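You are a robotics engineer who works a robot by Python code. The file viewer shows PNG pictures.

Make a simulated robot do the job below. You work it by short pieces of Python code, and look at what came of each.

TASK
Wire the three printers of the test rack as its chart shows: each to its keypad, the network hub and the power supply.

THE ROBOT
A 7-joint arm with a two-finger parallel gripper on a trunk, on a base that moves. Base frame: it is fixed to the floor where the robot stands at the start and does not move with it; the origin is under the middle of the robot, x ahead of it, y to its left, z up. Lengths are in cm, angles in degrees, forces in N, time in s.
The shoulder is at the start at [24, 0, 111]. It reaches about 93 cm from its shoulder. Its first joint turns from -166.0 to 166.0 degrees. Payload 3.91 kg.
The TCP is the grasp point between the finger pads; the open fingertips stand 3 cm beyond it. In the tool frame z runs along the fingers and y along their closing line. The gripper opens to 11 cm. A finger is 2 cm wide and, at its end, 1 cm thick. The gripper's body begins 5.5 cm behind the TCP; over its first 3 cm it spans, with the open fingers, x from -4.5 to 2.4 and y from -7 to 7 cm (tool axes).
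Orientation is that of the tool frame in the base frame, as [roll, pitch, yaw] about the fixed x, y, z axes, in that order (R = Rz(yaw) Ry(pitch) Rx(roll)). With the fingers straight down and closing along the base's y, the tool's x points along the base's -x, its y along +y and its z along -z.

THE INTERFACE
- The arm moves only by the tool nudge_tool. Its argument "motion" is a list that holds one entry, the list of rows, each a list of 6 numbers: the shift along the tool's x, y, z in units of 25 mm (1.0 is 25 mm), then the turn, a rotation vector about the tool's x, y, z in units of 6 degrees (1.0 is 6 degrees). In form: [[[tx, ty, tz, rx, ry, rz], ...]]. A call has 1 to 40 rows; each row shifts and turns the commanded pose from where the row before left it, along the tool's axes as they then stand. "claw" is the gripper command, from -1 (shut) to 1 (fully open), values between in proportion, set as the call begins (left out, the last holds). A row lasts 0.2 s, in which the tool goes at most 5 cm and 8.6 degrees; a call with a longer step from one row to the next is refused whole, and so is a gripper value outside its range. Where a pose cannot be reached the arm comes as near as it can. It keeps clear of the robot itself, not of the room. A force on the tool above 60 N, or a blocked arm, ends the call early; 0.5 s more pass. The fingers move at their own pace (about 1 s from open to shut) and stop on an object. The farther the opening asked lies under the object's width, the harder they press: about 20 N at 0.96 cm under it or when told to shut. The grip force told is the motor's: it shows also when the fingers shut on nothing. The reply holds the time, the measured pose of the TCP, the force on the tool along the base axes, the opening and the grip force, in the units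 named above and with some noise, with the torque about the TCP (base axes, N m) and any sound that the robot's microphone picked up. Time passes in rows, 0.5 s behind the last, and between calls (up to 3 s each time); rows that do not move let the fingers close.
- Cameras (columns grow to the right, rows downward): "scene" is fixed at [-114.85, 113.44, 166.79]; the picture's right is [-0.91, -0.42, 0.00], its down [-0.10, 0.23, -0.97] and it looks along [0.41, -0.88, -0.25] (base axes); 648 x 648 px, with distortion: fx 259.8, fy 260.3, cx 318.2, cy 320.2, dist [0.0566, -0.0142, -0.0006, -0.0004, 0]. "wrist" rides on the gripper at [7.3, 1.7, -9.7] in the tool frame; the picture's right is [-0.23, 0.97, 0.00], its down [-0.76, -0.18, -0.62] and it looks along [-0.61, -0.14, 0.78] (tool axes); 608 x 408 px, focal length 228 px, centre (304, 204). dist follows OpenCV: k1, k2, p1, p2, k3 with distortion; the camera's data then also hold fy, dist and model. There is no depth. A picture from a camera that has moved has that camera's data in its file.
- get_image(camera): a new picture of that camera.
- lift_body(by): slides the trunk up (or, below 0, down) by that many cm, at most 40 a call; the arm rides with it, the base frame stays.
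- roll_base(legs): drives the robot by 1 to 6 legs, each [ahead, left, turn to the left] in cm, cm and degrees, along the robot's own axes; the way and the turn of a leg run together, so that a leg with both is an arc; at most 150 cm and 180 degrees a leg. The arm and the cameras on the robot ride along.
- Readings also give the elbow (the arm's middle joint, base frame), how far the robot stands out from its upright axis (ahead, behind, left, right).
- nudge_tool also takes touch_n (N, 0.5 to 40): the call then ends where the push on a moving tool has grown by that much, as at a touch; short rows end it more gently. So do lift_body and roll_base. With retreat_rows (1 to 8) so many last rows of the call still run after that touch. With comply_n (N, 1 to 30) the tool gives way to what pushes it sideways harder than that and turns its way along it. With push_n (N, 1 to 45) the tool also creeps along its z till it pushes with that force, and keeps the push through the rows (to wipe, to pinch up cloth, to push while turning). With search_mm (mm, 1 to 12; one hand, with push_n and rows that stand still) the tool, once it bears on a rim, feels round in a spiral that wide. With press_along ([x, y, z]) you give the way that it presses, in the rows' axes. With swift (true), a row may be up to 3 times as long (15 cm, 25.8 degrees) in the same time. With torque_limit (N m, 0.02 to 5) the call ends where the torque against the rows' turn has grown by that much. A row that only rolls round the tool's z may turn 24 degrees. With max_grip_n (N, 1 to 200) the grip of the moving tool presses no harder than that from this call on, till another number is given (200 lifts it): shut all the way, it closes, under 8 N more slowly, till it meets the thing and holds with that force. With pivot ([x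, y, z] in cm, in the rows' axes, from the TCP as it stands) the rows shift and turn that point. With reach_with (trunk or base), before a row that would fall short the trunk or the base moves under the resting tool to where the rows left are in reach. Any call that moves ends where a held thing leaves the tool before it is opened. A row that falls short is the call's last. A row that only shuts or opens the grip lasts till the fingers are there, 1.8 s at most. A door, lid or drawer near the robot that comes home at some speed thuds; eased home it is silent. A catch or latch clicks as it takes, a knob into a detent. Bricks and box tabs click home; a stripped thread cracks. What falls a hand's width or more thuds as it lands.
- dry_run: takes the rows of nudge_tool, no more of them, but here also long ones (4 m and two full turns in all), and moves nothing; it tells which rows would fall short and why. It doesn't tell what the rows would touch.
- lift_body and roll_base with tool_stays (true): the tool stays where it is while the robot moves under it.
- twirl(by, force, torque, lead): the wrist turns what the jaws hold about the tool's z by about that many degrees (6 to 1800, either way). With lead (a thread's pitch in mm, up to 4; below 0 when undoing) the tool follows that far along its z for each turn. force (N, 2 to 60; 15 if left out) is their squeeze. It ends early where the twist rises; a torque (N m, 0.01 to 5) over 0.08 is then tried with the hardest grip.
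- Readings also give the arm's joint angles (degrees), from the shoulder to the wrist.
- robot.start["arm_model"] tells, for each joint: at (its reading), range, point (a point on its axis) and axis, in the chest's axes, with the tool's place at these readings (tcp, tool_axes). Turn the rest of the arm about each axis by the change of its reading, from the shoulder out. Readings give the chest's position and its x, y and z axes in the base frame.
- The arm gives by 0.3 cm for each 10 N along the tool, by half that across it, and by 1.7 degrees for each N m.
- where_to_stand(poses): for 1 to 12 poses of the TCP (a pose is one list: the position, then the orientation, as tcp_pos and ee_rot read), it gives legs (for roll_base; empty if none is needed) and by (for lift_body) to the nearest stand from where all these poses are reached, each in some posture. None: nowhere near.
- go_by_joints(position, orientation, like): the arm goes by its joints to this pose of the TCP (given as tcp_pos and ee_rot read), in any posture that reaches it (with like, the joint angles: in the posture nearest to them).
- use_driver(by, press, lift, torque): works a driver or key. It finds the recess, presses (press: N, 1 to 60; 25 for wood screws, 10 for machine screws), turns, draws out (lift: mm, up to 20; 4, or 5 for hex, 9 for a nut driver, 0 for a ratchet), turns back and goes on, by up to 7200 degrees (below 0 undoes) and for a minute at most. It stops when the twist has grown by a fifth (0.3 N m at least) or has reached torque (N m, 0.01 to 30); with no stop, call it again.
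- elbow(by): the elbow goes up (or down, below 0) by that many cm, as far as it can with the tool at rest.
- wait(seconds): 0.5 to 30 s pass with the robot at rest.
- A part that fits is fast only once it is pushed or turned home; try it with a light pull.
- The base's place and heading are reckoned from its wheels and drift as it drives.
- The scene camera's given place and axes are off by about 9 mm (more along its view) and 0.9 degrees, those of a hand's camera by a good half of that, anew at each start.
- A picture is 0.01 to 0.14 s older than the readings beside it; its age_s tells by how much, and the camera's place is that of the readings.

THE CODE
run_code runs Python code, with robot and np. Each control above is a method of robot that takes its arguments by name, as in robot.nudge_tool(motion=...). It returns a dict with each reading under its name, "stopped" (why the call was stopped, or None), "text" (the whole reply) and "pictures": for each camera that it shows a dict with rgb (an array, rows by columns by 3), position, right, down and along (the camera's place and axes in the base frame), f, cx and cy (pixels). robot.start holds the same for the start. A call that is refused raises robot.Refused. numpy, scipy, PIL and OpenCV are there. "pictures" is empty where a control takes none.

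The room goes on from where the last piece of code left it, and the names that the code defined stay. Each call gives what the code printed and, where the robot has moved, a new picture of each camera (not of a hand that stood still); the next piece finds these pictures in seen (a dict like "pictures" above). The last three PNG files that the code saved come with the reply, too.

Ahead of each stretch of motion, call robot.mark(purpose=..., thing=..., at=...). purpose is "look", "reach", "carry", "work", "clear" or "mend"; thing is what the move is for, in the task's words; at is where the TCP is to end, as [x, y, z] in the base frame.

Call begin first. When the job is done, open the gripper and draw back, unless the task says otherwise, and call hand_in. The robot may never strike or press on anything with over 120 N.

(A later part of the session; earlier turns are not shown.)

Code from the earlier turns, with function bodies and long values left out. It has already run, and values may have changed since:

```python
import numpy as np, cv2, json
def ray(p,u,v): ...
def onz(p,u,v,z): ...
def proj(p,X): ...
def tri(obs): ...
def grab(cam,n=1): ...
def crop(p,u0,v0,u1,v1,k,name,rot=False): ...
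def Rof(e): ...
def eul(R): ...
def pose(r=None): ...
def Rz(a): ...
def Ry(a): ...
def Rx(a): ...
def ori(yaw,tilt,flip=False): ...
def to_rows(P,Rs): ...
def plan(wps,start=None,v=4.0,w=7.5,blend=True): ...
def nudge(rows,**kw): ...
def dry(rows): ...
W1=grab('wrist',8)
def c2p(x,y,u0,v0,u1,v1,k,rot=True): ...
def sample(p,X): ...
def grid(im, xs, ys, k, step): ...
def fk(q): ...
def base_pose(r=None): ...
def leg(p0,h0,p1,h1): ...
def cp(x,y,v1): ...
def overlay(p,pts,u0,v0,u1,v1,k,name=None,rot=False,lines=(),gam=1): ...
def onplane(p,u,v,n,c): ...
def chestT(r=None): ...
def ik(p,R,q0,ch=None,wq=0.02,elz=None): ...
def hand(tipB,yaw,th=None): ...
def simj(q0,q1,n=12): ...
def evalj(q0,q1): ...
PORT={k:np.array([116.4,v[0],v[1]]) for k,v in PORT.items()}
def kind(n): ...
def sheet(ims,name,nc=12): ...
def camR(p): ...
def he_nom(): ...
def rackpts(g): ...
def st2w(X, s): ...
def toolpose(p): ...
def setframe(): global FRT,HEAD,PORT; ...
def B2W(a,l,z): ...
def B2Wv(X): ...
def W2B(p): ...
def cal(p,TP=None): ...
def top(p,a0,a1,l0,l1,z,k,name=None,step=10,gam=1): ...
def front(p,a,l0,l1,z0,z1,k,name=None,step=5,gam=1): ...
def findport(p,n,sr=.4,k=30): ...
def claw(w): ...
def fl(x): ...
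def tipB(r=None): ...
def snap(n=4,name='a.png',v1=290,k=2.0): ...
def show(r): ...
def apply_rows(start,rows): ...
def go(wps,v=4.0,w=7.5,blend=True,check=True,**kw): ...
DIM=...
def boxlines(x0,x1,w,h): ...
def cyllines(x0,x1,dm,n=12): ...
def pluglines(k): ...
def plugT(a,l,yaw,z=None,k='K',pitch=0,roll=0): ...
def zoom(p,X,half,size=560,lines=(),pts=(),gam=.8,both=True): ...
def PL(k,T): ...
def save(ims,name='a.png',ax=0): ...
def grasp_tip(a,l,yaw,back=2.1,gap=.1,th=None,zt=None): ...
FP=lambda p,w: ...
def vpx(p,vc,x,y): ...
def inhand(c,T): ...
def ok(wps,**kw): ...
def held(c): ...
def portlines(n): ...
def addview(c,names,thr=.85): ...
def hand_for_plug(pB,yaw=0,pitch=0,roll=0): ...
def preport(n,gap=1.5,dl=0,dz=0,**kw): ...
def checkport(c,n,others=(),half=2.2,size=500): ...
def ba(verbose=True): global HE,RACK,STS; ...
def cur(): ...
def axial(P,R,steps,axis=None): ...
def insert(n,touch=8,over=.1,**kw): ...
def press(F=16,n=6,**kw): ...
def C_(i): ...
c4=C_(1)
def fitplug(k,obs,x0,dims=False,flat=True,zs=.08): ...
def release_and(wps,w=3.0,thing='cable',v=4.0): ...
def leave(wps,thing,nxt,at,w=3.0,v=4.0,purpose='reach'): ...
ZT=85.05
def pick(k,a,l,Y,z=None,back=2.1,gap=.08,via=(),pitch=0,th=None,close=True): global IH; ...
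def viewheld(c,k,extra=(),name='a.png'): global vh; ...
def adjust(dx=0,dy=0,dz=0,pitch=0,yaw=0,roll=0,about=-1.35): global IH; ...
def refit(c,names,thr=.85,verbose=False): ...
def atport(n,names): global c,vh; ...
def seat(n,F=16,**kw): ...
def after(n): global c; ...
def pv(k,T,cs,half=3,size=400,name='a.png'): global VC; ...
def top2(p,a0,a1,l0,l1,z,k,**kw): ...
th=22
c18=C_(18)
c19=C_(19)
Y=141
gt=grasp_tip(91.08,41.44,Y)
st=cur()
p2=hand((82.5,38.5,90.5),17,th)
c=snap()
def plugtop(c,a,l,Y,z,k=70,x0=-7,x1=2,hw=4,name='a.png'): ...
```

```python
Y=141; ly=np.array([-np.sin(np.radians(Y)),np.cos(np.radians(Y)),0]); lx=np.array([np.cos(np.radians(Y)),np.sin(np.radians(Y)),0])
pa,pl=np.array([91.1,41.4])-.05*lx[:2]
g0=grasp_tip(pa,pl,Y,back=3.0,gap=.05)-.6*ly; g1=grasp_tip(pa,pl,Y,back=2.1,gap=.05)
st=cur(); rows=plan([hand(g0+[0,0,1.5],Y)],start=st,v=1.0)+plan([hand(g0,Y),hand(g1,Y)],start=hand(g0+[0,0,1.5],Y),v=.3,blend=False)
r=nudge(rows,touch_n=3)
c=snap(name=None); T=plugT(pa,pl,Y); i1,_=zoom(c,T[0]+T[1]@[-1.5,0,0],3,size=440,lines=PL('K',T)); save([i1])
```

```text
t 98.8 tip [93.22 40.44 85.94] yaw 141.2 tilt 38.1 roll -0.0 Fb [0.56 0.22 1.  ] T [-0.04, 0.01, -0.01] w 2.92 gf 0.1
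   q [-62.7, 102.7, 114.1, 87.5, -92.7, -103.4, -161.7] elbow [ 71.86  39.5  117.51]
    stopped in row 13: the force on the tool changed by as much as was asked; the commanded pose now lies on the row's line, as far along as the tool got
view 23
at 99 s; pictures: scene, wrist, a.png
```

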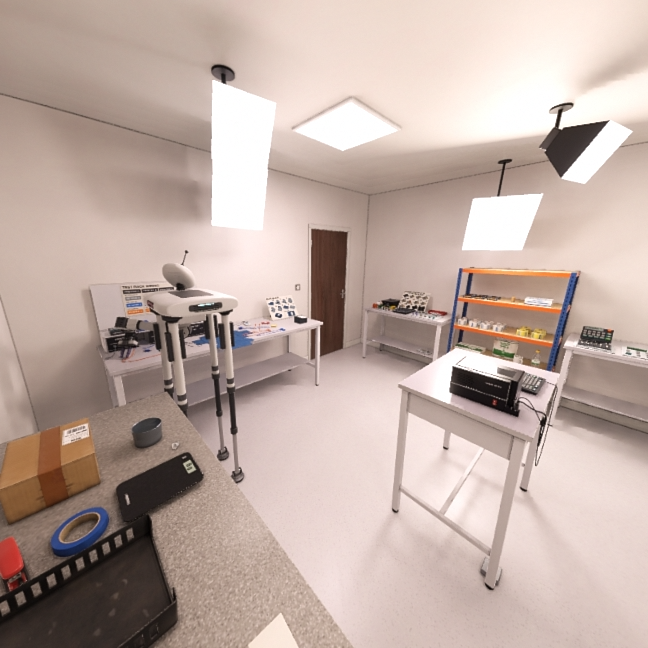

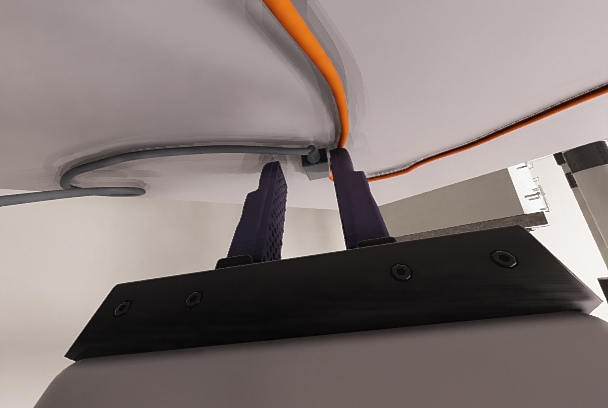

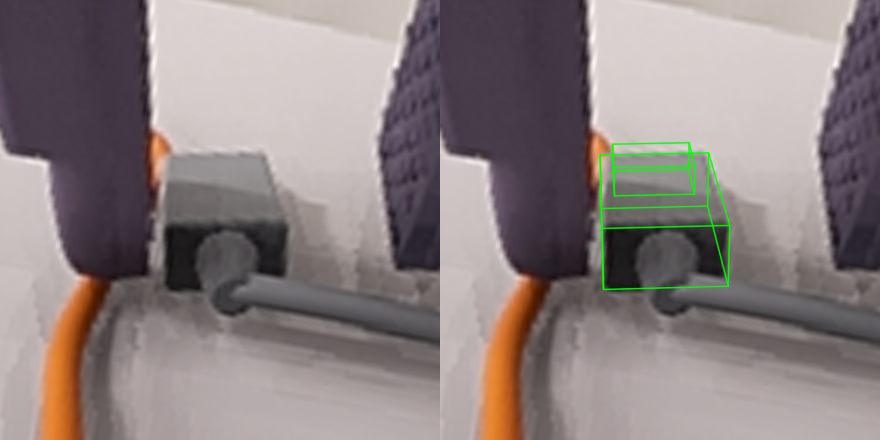

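```python
t0=W2B(cur()[0]+3*cur()[1][:,2]); print(t0,g0)
a1=t0+[0,0,.12]-.1*ly; a2=a1-.35*ly; a3=np.r_[a2[:2],g0[2]]
r=go([hand(a1,Y),hand(a2,Y),hand(a3,Y),hand(g1-.1*ly,Y)],v=.25,blend=False,touch_n=4)
c=snap(name=None); i1,_=zoom(c,T[0]+T[1]@[-1.5,0,0],3,size=440,lines=PL('K',T)); save([i1])
```

```text
[93.19 40.46 85.93] [93.24 40.44 85.72]
t 100.2 tip [93.47 40.75 85.99] yaw 140.5 tilt 38.2 roll -0.1 Fb [0.75 0.29 1.3 ] T [-0.01, 0.02, 0.0] w 2.92 gf 0.4
   q [-62.5, 102.5, 114.1, 86.8, -92.2, -103.4, -160.7] elbow [ 72.13  39.46 117.24]
    stopped in row 5: the force on the tool changed by as much as was asked; the commanded pose now lies on the row's line, as far along as the tool got
view 24
at 100 s; pictures: scene, wrist, a.png
```

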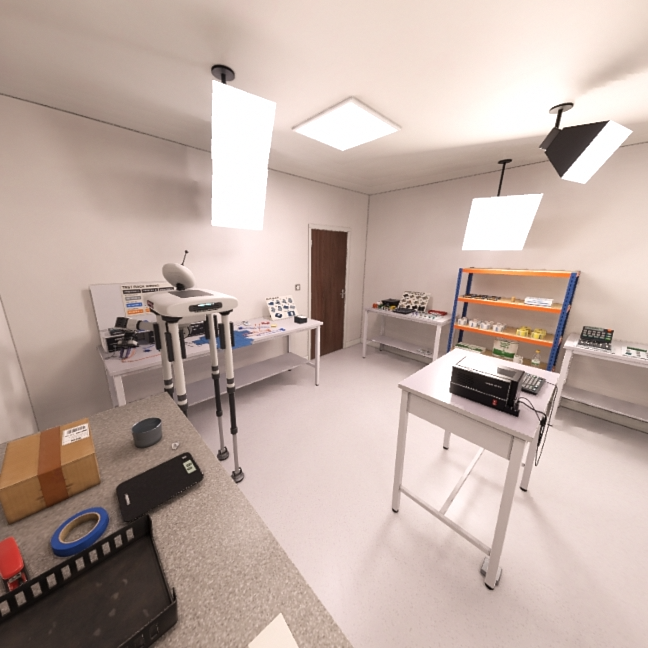

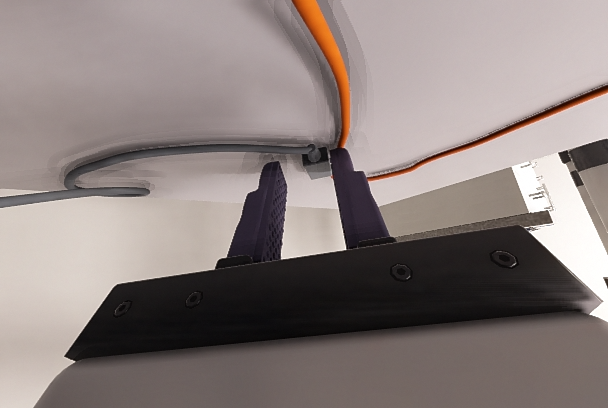

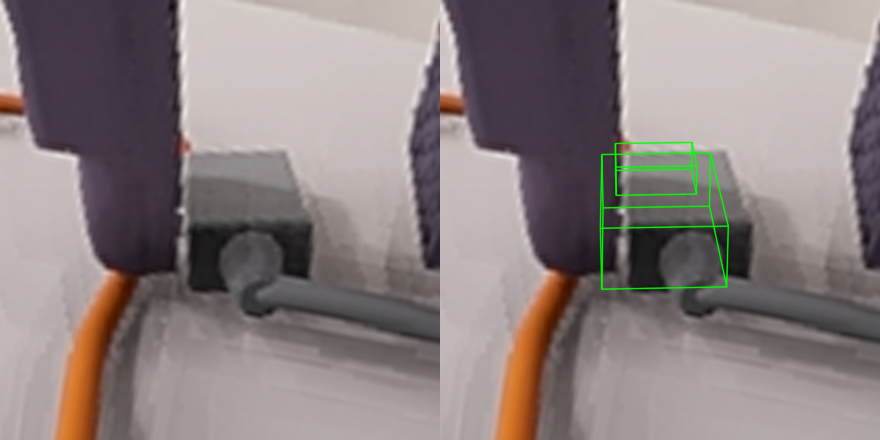

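```python
pa,pl=np.array([pa,pl])-.31*ly[:2]; T=plugT(pa,pl,Y)
t0=W2B(cur()[0]+3*cur()[1][:,2]); g0=grasp_tip(pa,pl,Y,back=4.0,gap=.03)+(0.42-1.46)*ly; print(t0,g0)
a1=np.r_[(t0-1.0*lx)[:2],t0[2]+.25]; a2=np.r_[g0[:2],t0[2]+.25]
r=go([hand(t0+[0,0,.2],Y),hand(a1,Y),hand(a2,Y),hand(g0,Y)],v=.3,blend=False,touch_n=4)
c=snap(name=None); i1,_=zoom(c,T[0]+T[1]@[-1.5,0,0],3,size=440,lines=PL('K',T)); save([i1])
```

```text
[93.48 40.73 86.  ] [94.48 40.4  85.7 ]
t 102.1 tip [94.59 40.37 85.8 ] yaw 141.0 tilt 38.1 roll 0.0 Fb [-0.13 -1.87  4.  ] T [0.0, 0.16, 0.08] w 2.95 gf 0.8
   q [-60.8, 101.6, 113.9, 84.2, -92.2, -104.0, -160.5] elbow [ 73.01  38.47 117.01]
view 25
at 102 s; pictures: scene, wrist, a.png
```

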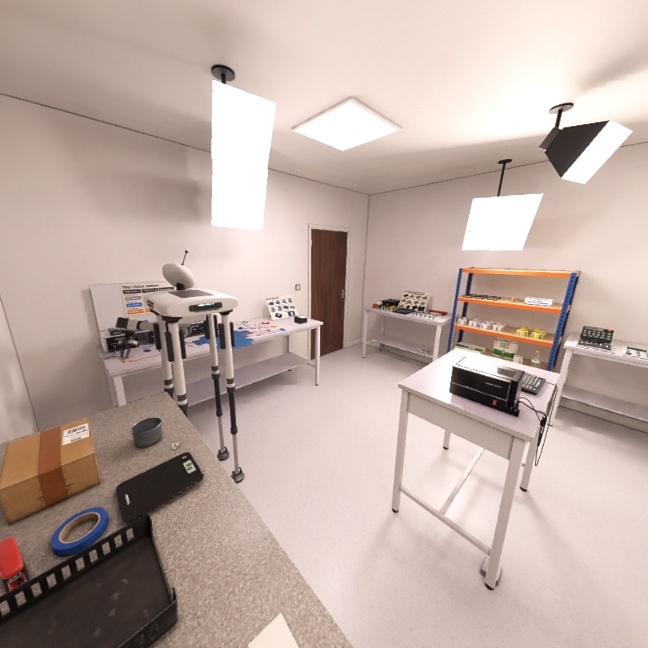

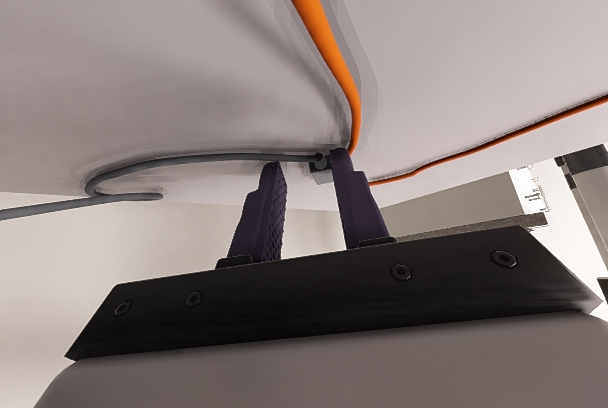

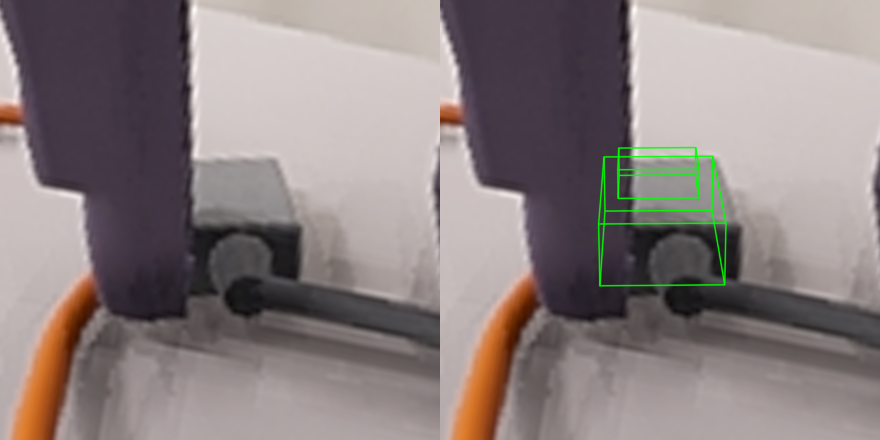

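```python
pa,pl=np.array([pa,pl])-.18*ly[:2]; T=plugT(pa,pl,Y)
a1=grasp_tip(pa,pl,Y,back=4.0,gap=.13); g1=grasp_tip(pa,pl,Y,back=2.15,gap=.1)
r=go([hand(a1,Y),hand(g1,Y)],v=.35,blend=False,touch_n=6,claw=claw(4.0))
c=snap(name=None); i1,_=zoom(c,T[0]+T[1]@[-1.5,0,0],3.5,size=440,lines=PL('K',T)); save([i1])
```

```text
t 103.8 tip [93.81 39.95 85.62] yaw 141.2 tilt 38.3 roll 0.0 Fb [ 0.19  0.61 -0.1 ] T [0.01, -0.01, -0.01] w 4.03 gf 0.2
   q [-61.8, 101.6, 113.5, 86.6, -92.2, -104.2, -162.1] elbow [ 72.42  39.21 116.93]
    stopped in row 6: the force on the tool changed by as much as was asked; the commanded pose now lies on the row's line, as far along as the tool got
view 26
at 104 s; pictures: scene, wrist, a.png
```

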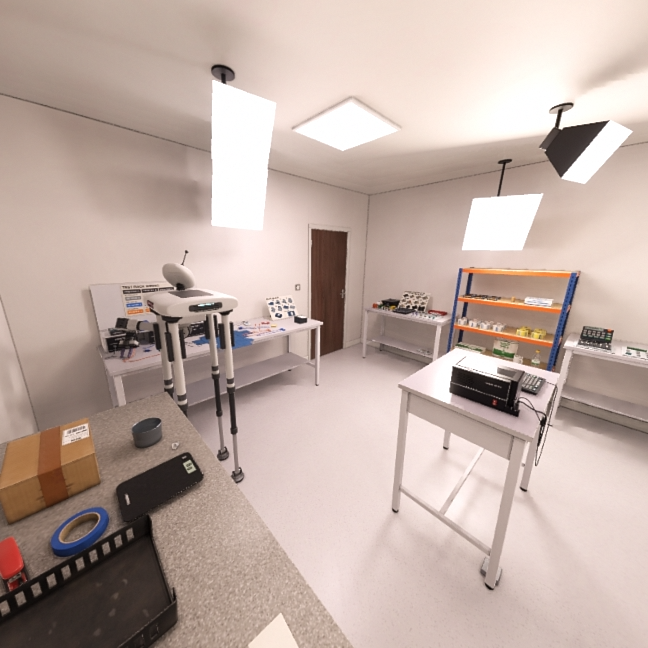

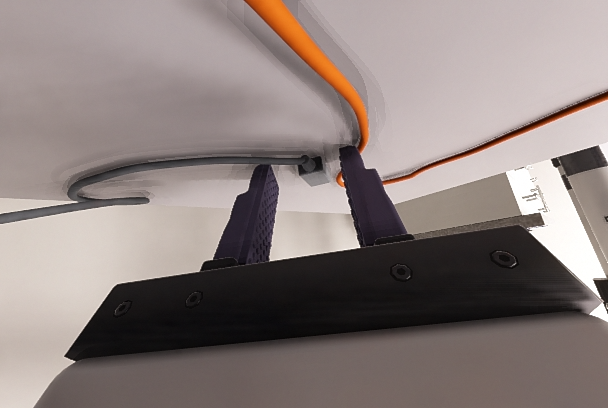

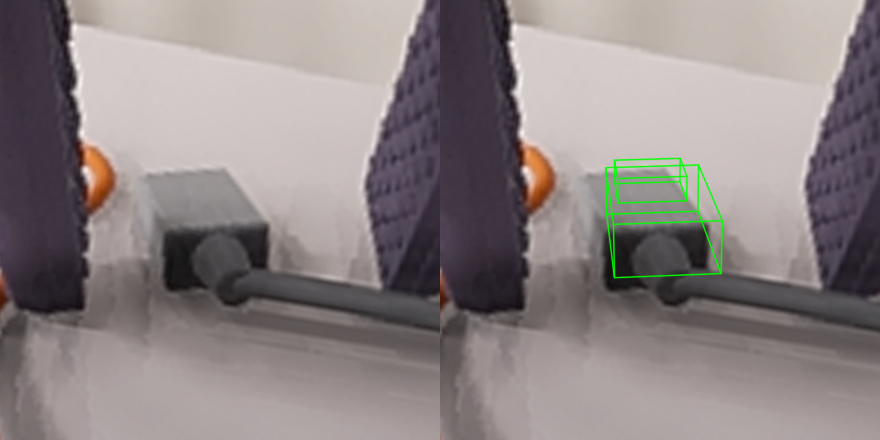

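```python
DIM['K'].update(W=1.55)
i1,vv=zoom(c,T[0]+T[1]@[-1.5,0,0],3.5,size=440)
x=fitplug('K',[(vv,s,uv) for s,uv in [((0,1,1),(142,174)),((0,-1,1),(226,169)),((-1,1,1),(163,229)),((-1,-1,1),(268,224)),((-1,1,-1),(165,290)),((-1,-1,-1),(266,286))]],[pa,pl,Y],zs=.03)
pa,pl,Y=x[:3]; T=plugT(pa,pl,Y); g1=grasp_tip(pa,pl,Y,back=2.1,gap=.12)
t0=W2B(cur()[0]+3*cur()[1][:,2]); print(t0,g1)
r=go([hand(t0+[0,0,.12],141),hand(g1,Y)],v=.35,w=2,blend=False,touch_n=6)
c=snap(name=None); i1,vv=zoom(c,T[0]+T[1]@[-1.5,0,0],3.5,size=440,lines=PL('K',T)); save([i1])
```

```text
fit [ 91.38  41.17 147.12   0.    -0.01   0.09   2.7    1.55   0.85] rms 0.9005979513236311
[93.75 39.93 85.64] [92.49 40.46 85.79]
t 105.3 tip [92.49 40.5  85.8 ] yaw 146.9 tilt 37.7 roll 0.1 Fb [ 0.57 -0.1   0.7 ] T [0.0, 0.01, 0.05] w 4.03 gf 0.1
   q [-62.5, 103.7, 116.0, 86.1, -97.0, -102.3, -165.1] elbow [ 71.4   39.41 118.18]
view 27
at 105 s; pictures: scene, wrist, a.png
```

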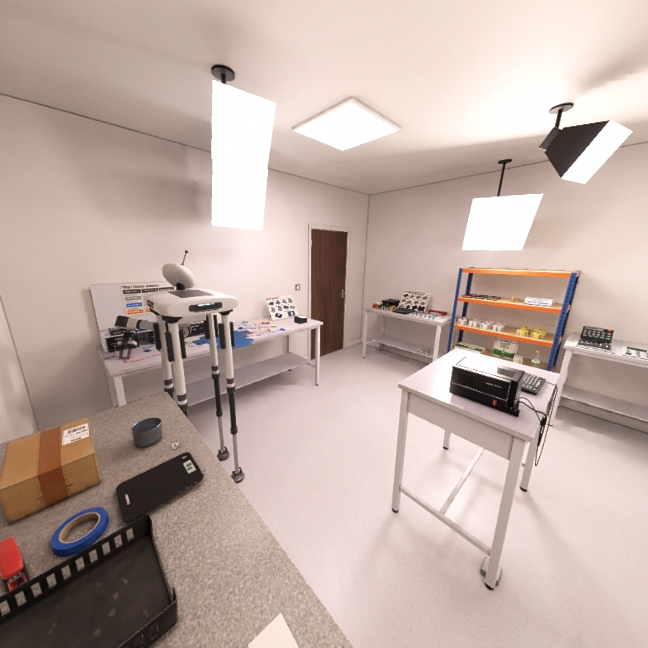

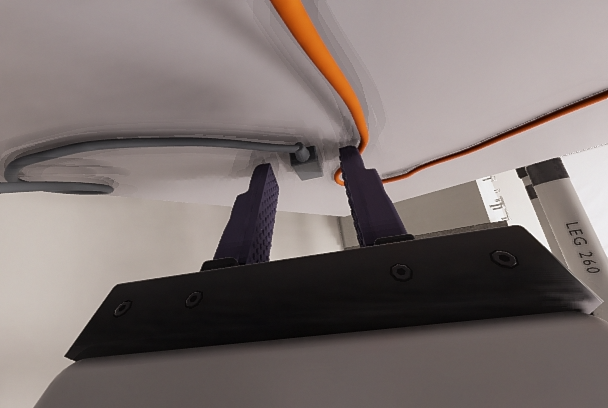

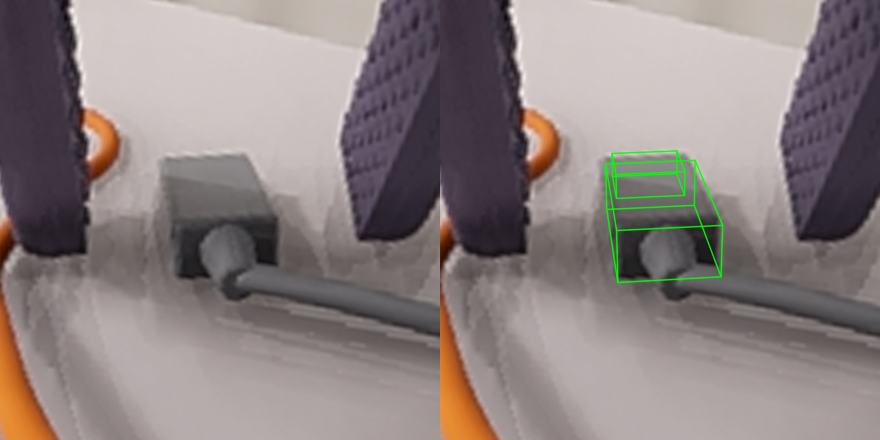

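```python
r=nudge([[0]*6],claw=-1.0)
c=snap(name=None); IH=inhand(c,T); adjust(dx=.1,dy=.03,dz=.05); print(IH[0]); viewheld(c,'K')
```

```text
t 106.2 tip [92.48 40.49 85.79] yaw 146.9 tilt 37.7 roll 0.1 Fb [ 0.03  0.76 -0.2 ] T [-0.03, -0.03, -0.02] w 1.5 gf 20.5
   q [-62.5, 103.7, 116.0, 86.1, -97.0, -102.3, -165.1] elbow [ 71.4   39.41 118.18]
    mean force: [0.44, -0.14, 0.03]
view 28
[-0.9   0.03  4.07]
at 106 s; pictures: scene, wrist, a.png
```

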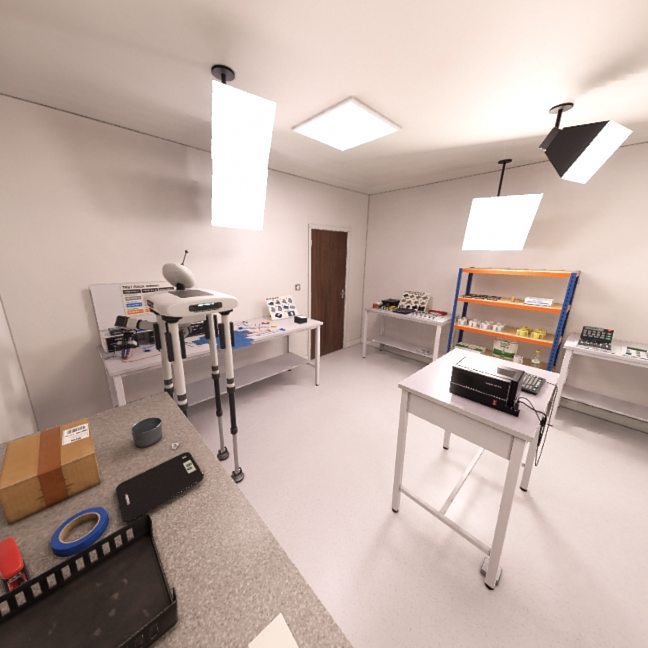

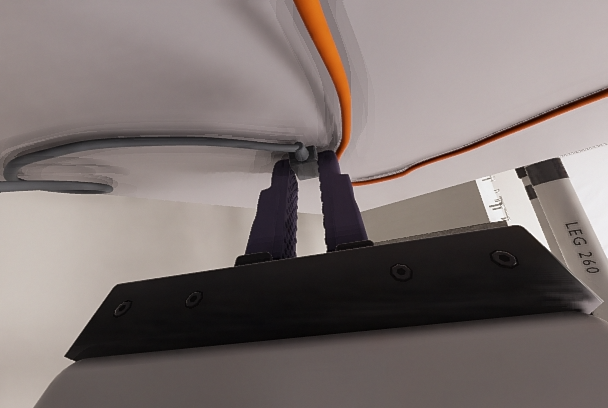

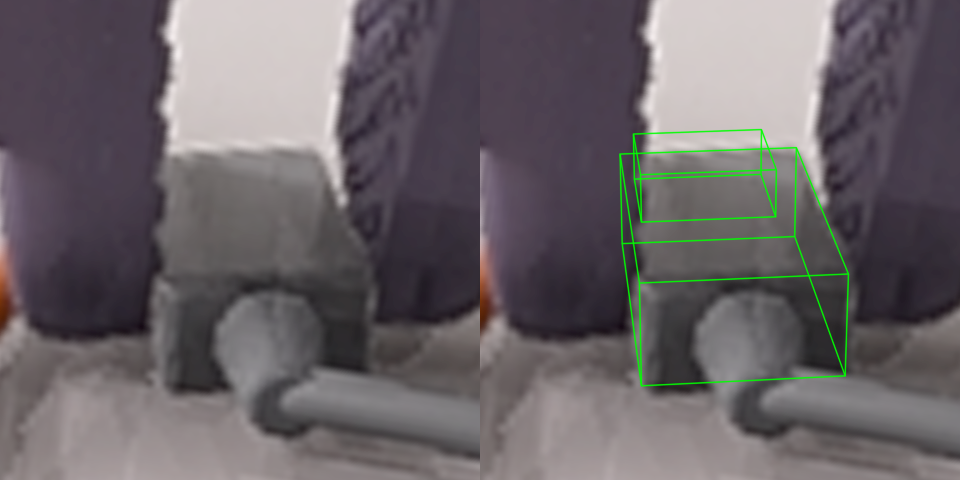

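```python
robot.mark(purpose='carry',thing='keypad cable to keypad A',at=fl(hand_for_plug(PORT['KA'])[0]))
r=go([hand((94.5,41,93),145),hand((99,41,101),115),hand((102,38.5,102.5),55),preport('KA',6,.5,.8,yaw=5),preport('KA')],v=3)
atport('KA',['N1','N2','N3'])
```

```text
t 111.6 tip [112.5   34.69 100.42] yaw 0.1 tilt 37.7 roll -0.0 Fb [-0.41 -0.05 -0.3 ] T [0.01, 0.01, -0.01] w 1.51 gf 20.0
   q [-78.5, 96.7, 84.1, 97.4, -83.5, -59.7, -23.2] elbow [ 63.14  43.84 115.61]
view 29
N1 [-0.07  0.03] 0.98; N2 [-0.03  0.03] 0.94; N3 [-0.03  0.03] 0.97; 
pose shift [-0.02  0.06 -0.02] res 0.1932039482363166
plug tip - port [-1.58 -0.03 -0.16] axis [57.3   0.06 -0.03]
at 112 s; pictures: scene, wrist, a.png
```

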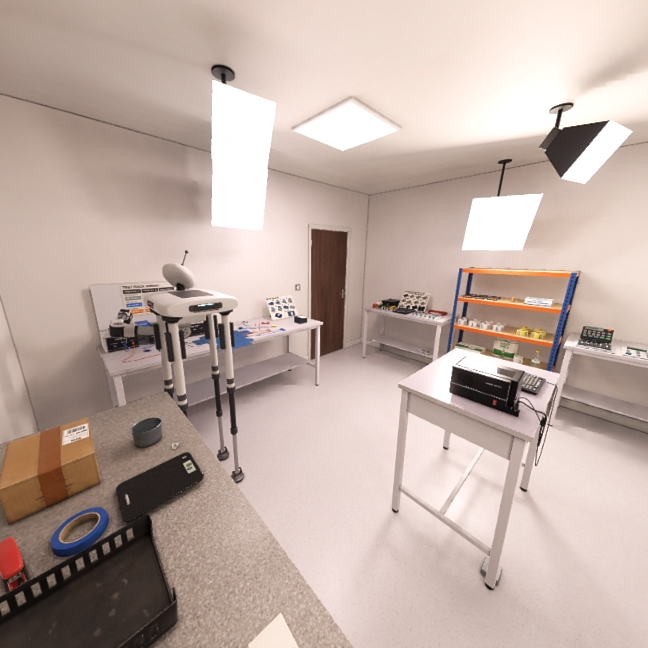

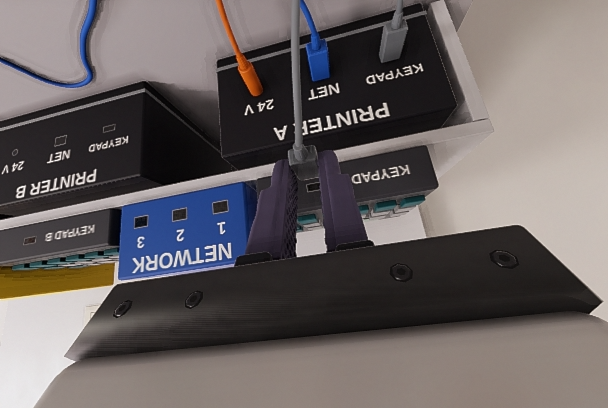

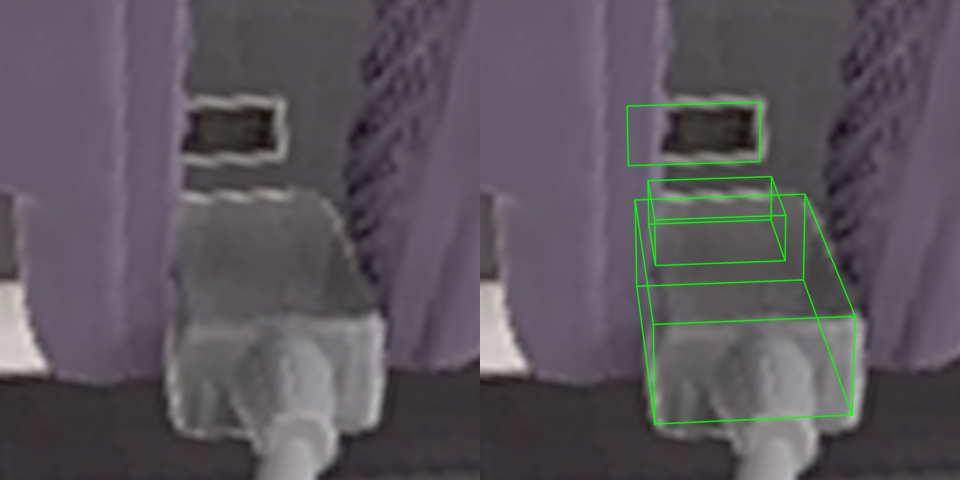

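```python
robot.mark(purpose='work',thing='keypad cable into keypad A',at=fl(hand_for_plug(PORT['KA'])[0]))
print(seat('KA',dz=.04,dl=-.02)); after('KA')
```

```text
t 115.4 tip [114.86  34.85 100.6 ] yaw 0.1 tilt 37.3 roll -0.1 Fb [ 0.34  0.24 -0.5 ] T [0.01, -0.03, 0.0] w 1.5 gf 20.1
   q [-74.4, 96.3, 84.0, 91.9, -83.7, -60.7, -21.5] elbow [ 65.56  43.08 115.34]
    stopped in row 13: the force on the tool changed by as much as was asked; the commanded pose now lies on the row's line, as far along as the tool got
body front - port [-0.22  0.08  0.05]
t 116.8 tip [115.35  34.85 100.56] yaw 0.3 tilt 37.2 roll 0.1 Fb [-14.8    0.29  -0.8 ] T [0.18, 0.33, -0.04] w 1.5 gf 19.7
   q [-73.4, 96.1, 83.9, 90.9, -83.4, -60.8, -21.4] elbow [ 66.17  42.28 115.19]
    mean force: [-7.32, 3.52, -0.28]
    heard: snap
body front - port [0.27 0.08 0.01]
True
view 30
at 117 s; pictures: scene, wrist, a.png
```

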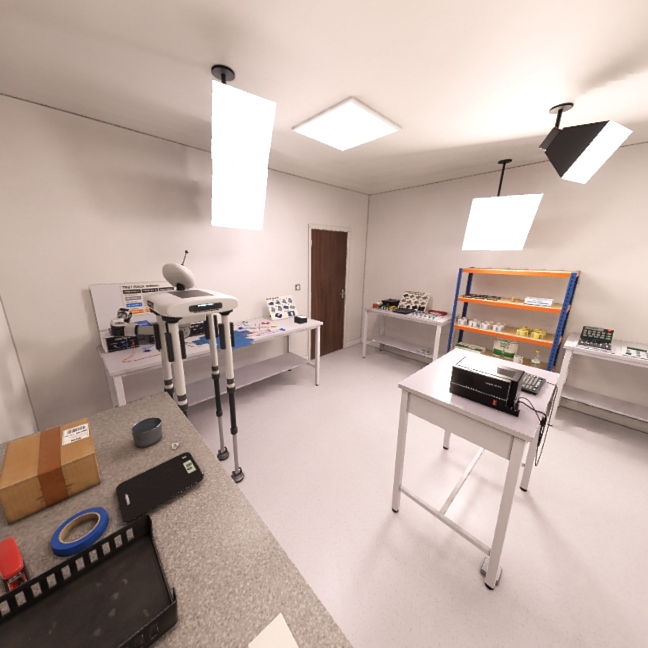

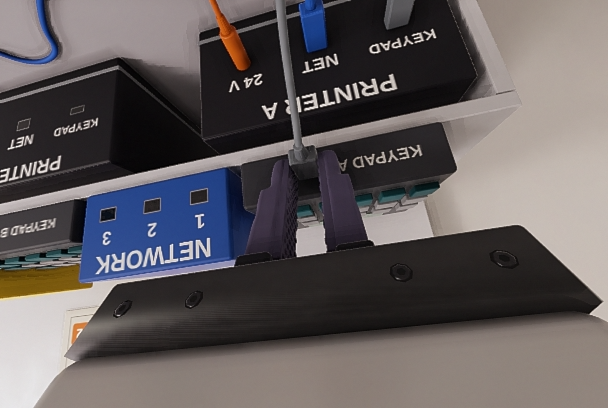

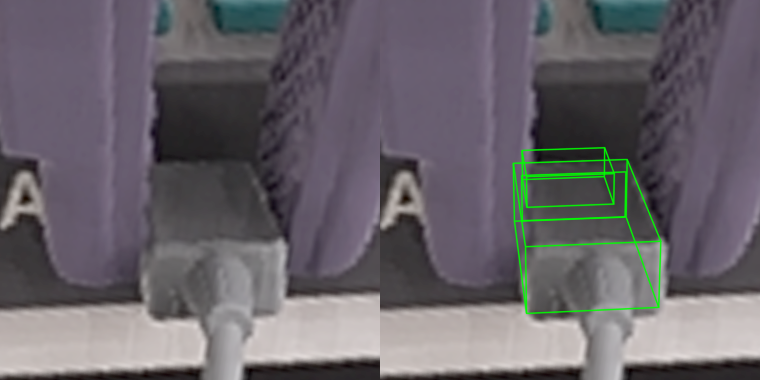

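```python
Y=92; gt=grasp_tip(99.8,25.2,Y)
r=leave([hand((105,27,103),35),hand(gt+[0,0,6],Y)],'keypad cable of printer A','network cable of printer A, free end',hand(gt,Y)[0],w=3.0)
c=snap(); pv('N',plugT(99.8,25.2,Y,k='N'),[c],name='b.png')
```

```text
t 121.6 tip [100.44  23.85  91.43] yaw 91.7 tilt 38.2 roll -0.5 Fb [-0.7   0.16 -0.5 ] T [-0.04, 0.03, 0.0] w 3.03 gf 0.1
   q [-51.8, 105.5, 103.5, 107.4, -79.1, -104.1, -145.1] elbow [ 76.84  34.8  119.97]
view 31
at 122 s; pictures: scene, wrist, a.png, b.png
```

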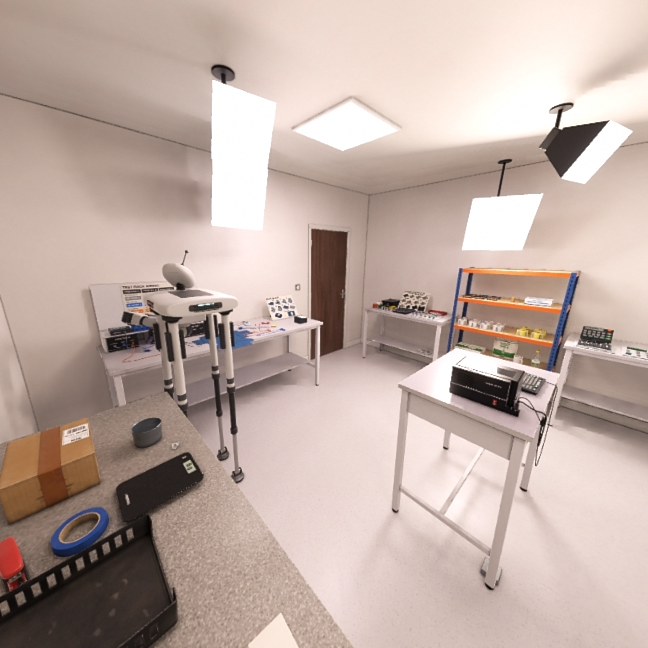

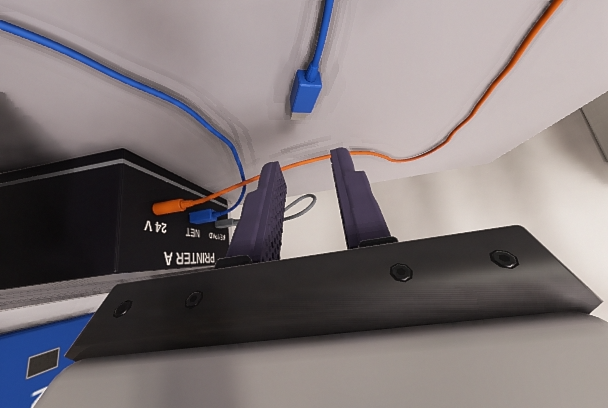

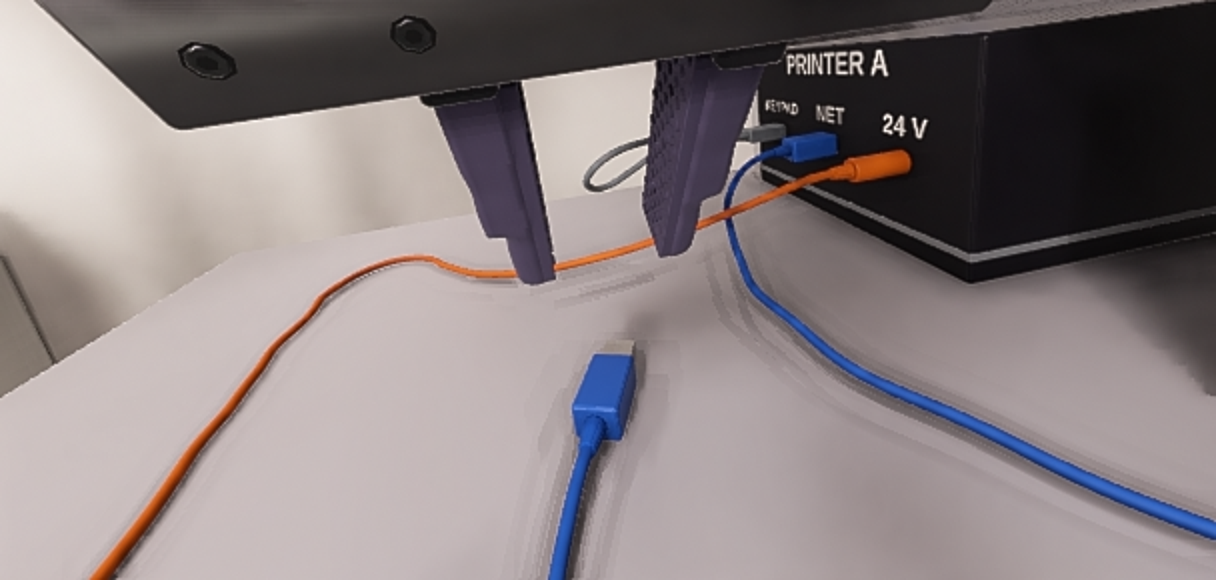

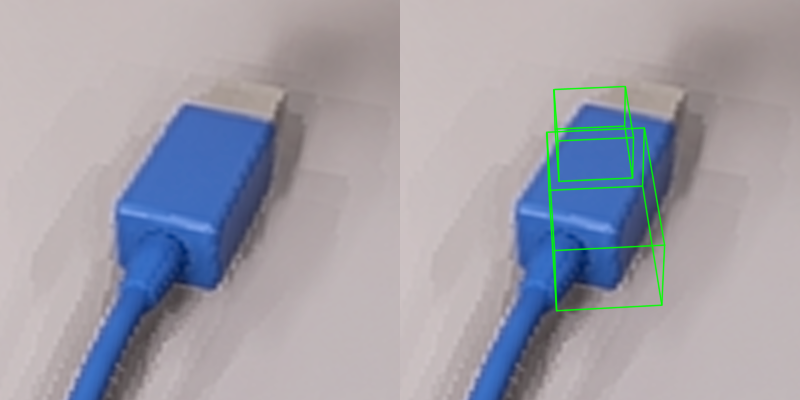

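```python
CORN=[(0,1,1),(0,-1,1),(-1,1,1),(-1,-1,1),(-1,1,-1),(-1,-1,-1)]
def fit6(k,vc,pts,x0,**kw): return fitplug(k,[(vc,s,uv) for s,uv in zip(CORN,pts) if uv is not None],x0,**kw)
x=fit6('N',VC[0],[(184,103),(275,118),(116,208),(222,226),(118,268),(219,290)],[100,25.5,70],zs=.03)
r=pick('N',x[0],x[1],x[2],gap=.1)
```

```text
fit [100.32  25.64  68.81   0.01   0.03  -0.03   2.7    1.5    1.15] rms 0.6439723398530063
t 124.5 tip [99.9  24.25 85.92] yaw 68.9 tilt 37.9 roll 0.1 Fb [-0.08 -0.35 -0.3 ] T [0.0, 0.01, 0.01] w 3.03 gf 0.1
   q [-57.6, 103.6, 109.0, 118.7, -64.1, -92.0, -132.9] elbow [ 74.04  37.15 118.4 ]
t 125.3 tip [99.9  24.25 85.93] yaw 68.8 tilt 37.9 roll -0.0 Fb [ 0.23  0.52 -0.6 ] T [0.01, 0.02, 0.01] w 1.52 gf 20.1
   q [-57.6, 103.6, 109.0, 118.7, -64.1, -92.0, -132.9] elbow [ 74.04  37.15 118.4 ]
    mean force: [-0.07, 0.58, -0.17]
view 32
IH [-0.94  0.    4.12]
at 125 s; pictures: scene, wrist, a.png
```

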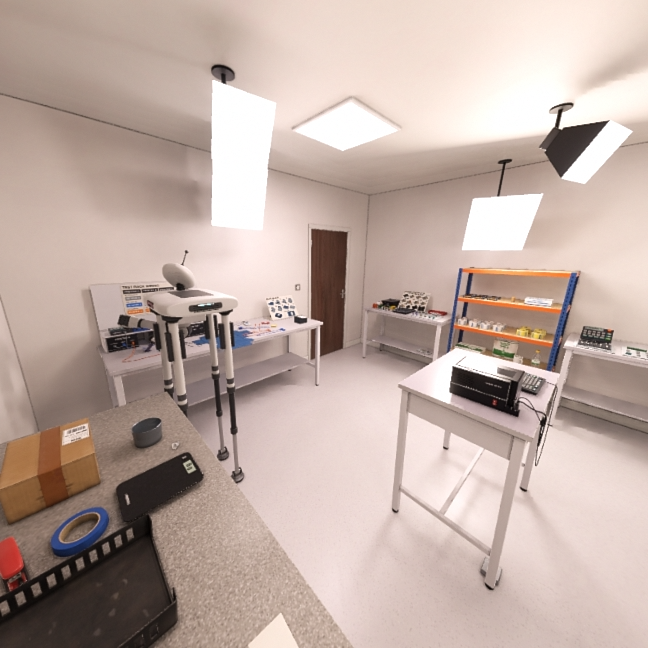

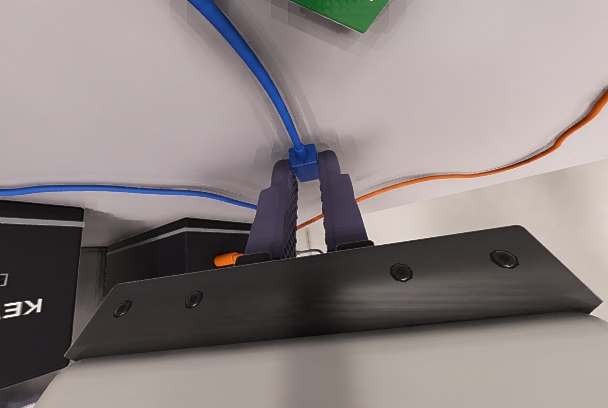

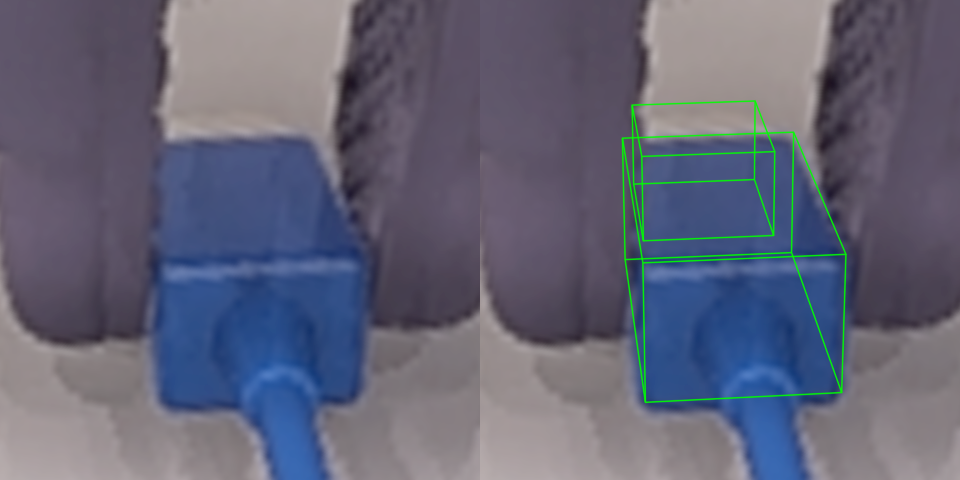

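```python
adjust(dx=-.08,dy=.03,dz=-.03)
robot.mark(purpose='carry',thing='network cable of printer A to NETWORK 2',at=fl(hand_for_plug(PORT['N2'])[0]))
r=go([hand((100,25.5,93),65),hand((102,25,101),25),preport('N2',6,.5,.5,yaw=3),preport('N2')],v=3)
atport('N2',['N3','KB','BK','BN'])
```

```text
t 128.6 tip [112.02  22.83 101.07] yaw 0.2 tilt 38.0 roll -0.1 Fb [ 0.46 -0.36 -0.6 ] T [0.01, 0.02, 0.0] w 1.52 gf 19.8
   q [-72.2, 101.9, 85.2, 108.4, -77.5, -61.4, -43.9] elbow [ 66.55  41.87 118.62]
view 33
N3 [-0.4 -0.3] -0.07; KB [-0.03  0.03] 0.86; BK [-0.03  0.03] 0.91; BN [-0.07  0.  ] 0.97; 
pose shift [ 0.01  0.02 -0.03] res 0.17813463922573192
plug tip - port [-1.69  0.07  0.24] axis [57.3   0.26  0.09]
at 129 s; pictures: scene, wrist, a.png
```

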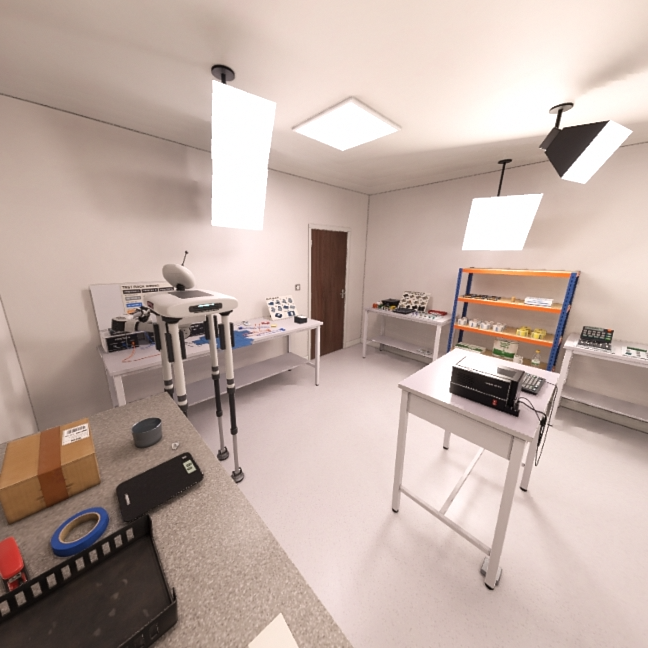

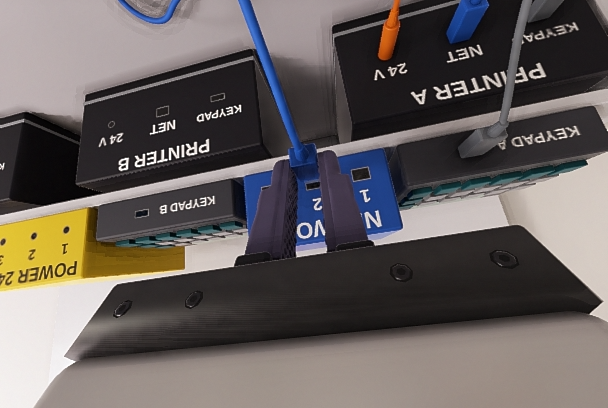

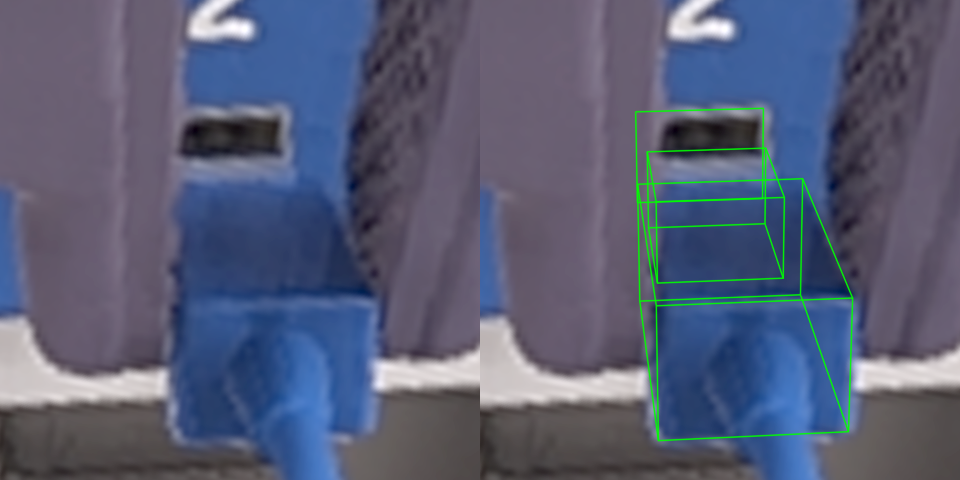

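```python
robot.mark(purpose='work',thing='network cable of printer A into NETWORK 2',at=fl(hand_for_plug(PORT['N2'])[0]))
print(seat('N2',dz=.02,dl=-.02)); after('N2')
pv('K',plugT(99.8,-0.6,20,k='K'),[cal(W1),c4],name='b.png',half=5)
```

```text
t 132.1 tip [114.72  22.73 100.66] yaw -0.3 tilt 38.2 roll -0.1 Fb [0.47 0.72 1.5 ] T [0.01, -0.04, -0.01] w 1.52 gf 19.9
   q [-68.4, 101.1, 86.3, 103.0, -77.5, -60.6, -41.5] elbow [ 68.94  40.77 117.93]
    stopped in row 15: the force on the tool changed by as much as was asked; the commanded pose now lies on the row's line, as far along as the tool got
body front - port [-0.36 -0.07 -0.12]
t 133.5 tip [115.07  22.77 100.81] yaw -0.1 tilt 37.4 roll -0.0 Fb [-13.86  -0.2    2.6 ] T [0.13, 0.33, -0.05] w 1.51 gf 20.0
   q [-67.4, 100.9, 86.3, 101.2, -78.5, -61.4, -40.2] elbow [ 69.58  40.73 117.52]
    mean force: [-7.76, 2.88, 1.54]
    heard: snap
body front - port [-0.02 -0.02  0.  ]
True
view 34
at 134 s; pictures: scene, wrist, a.png, b.png
```

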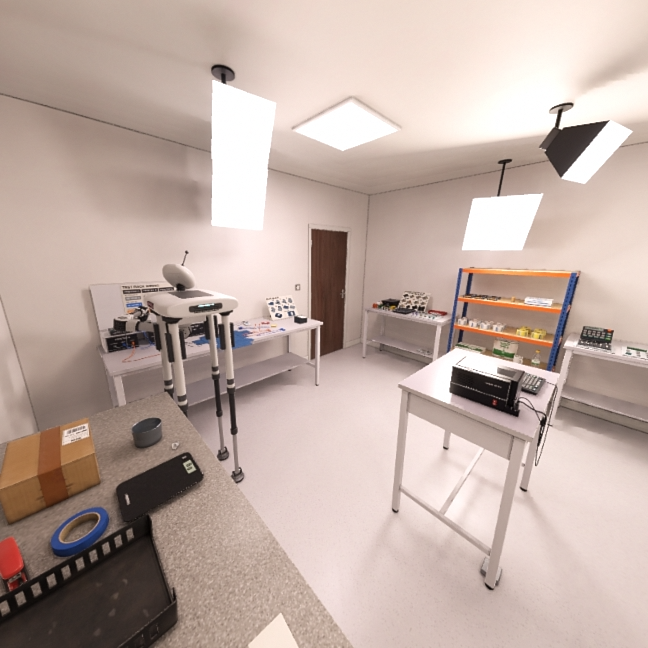

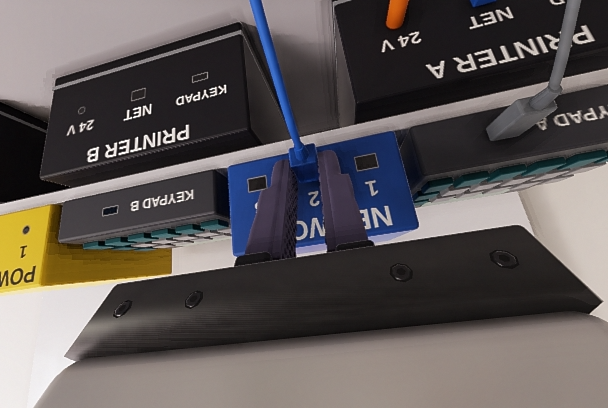

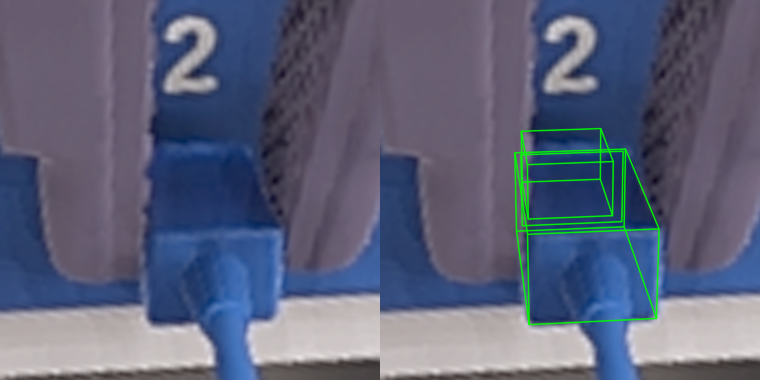

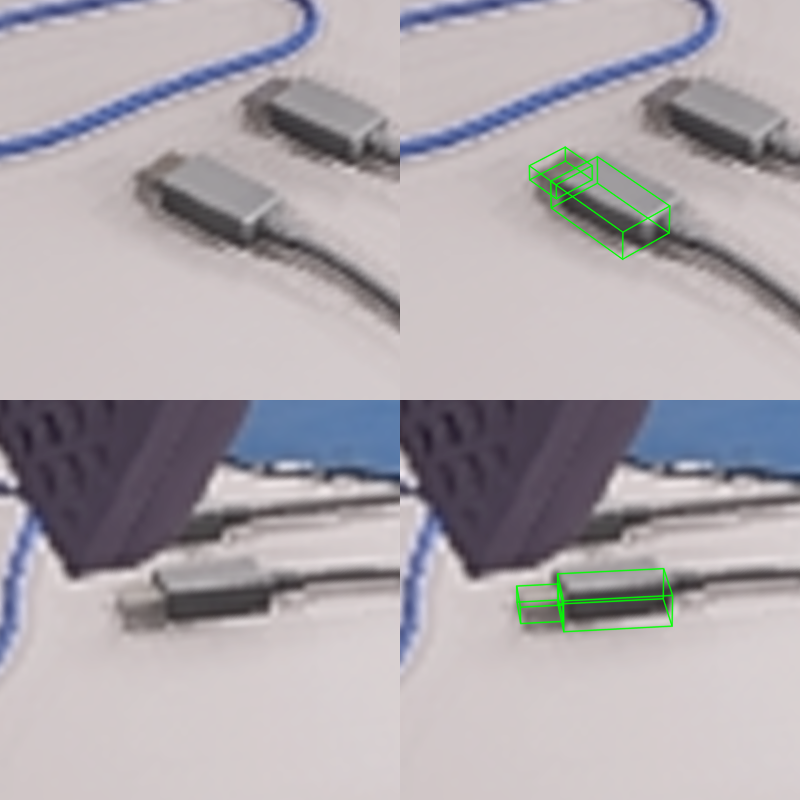

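```python
c5=C_(5); c13=C_(13)
a=top(c4,35,140,-110,10,85.2,6.5,step=10); b=top(c13,35,140,-110,10,85.2,6.5,step=10)
save([a,b],ax=1)
```

```text
at 134 s; pictures: a.png
```

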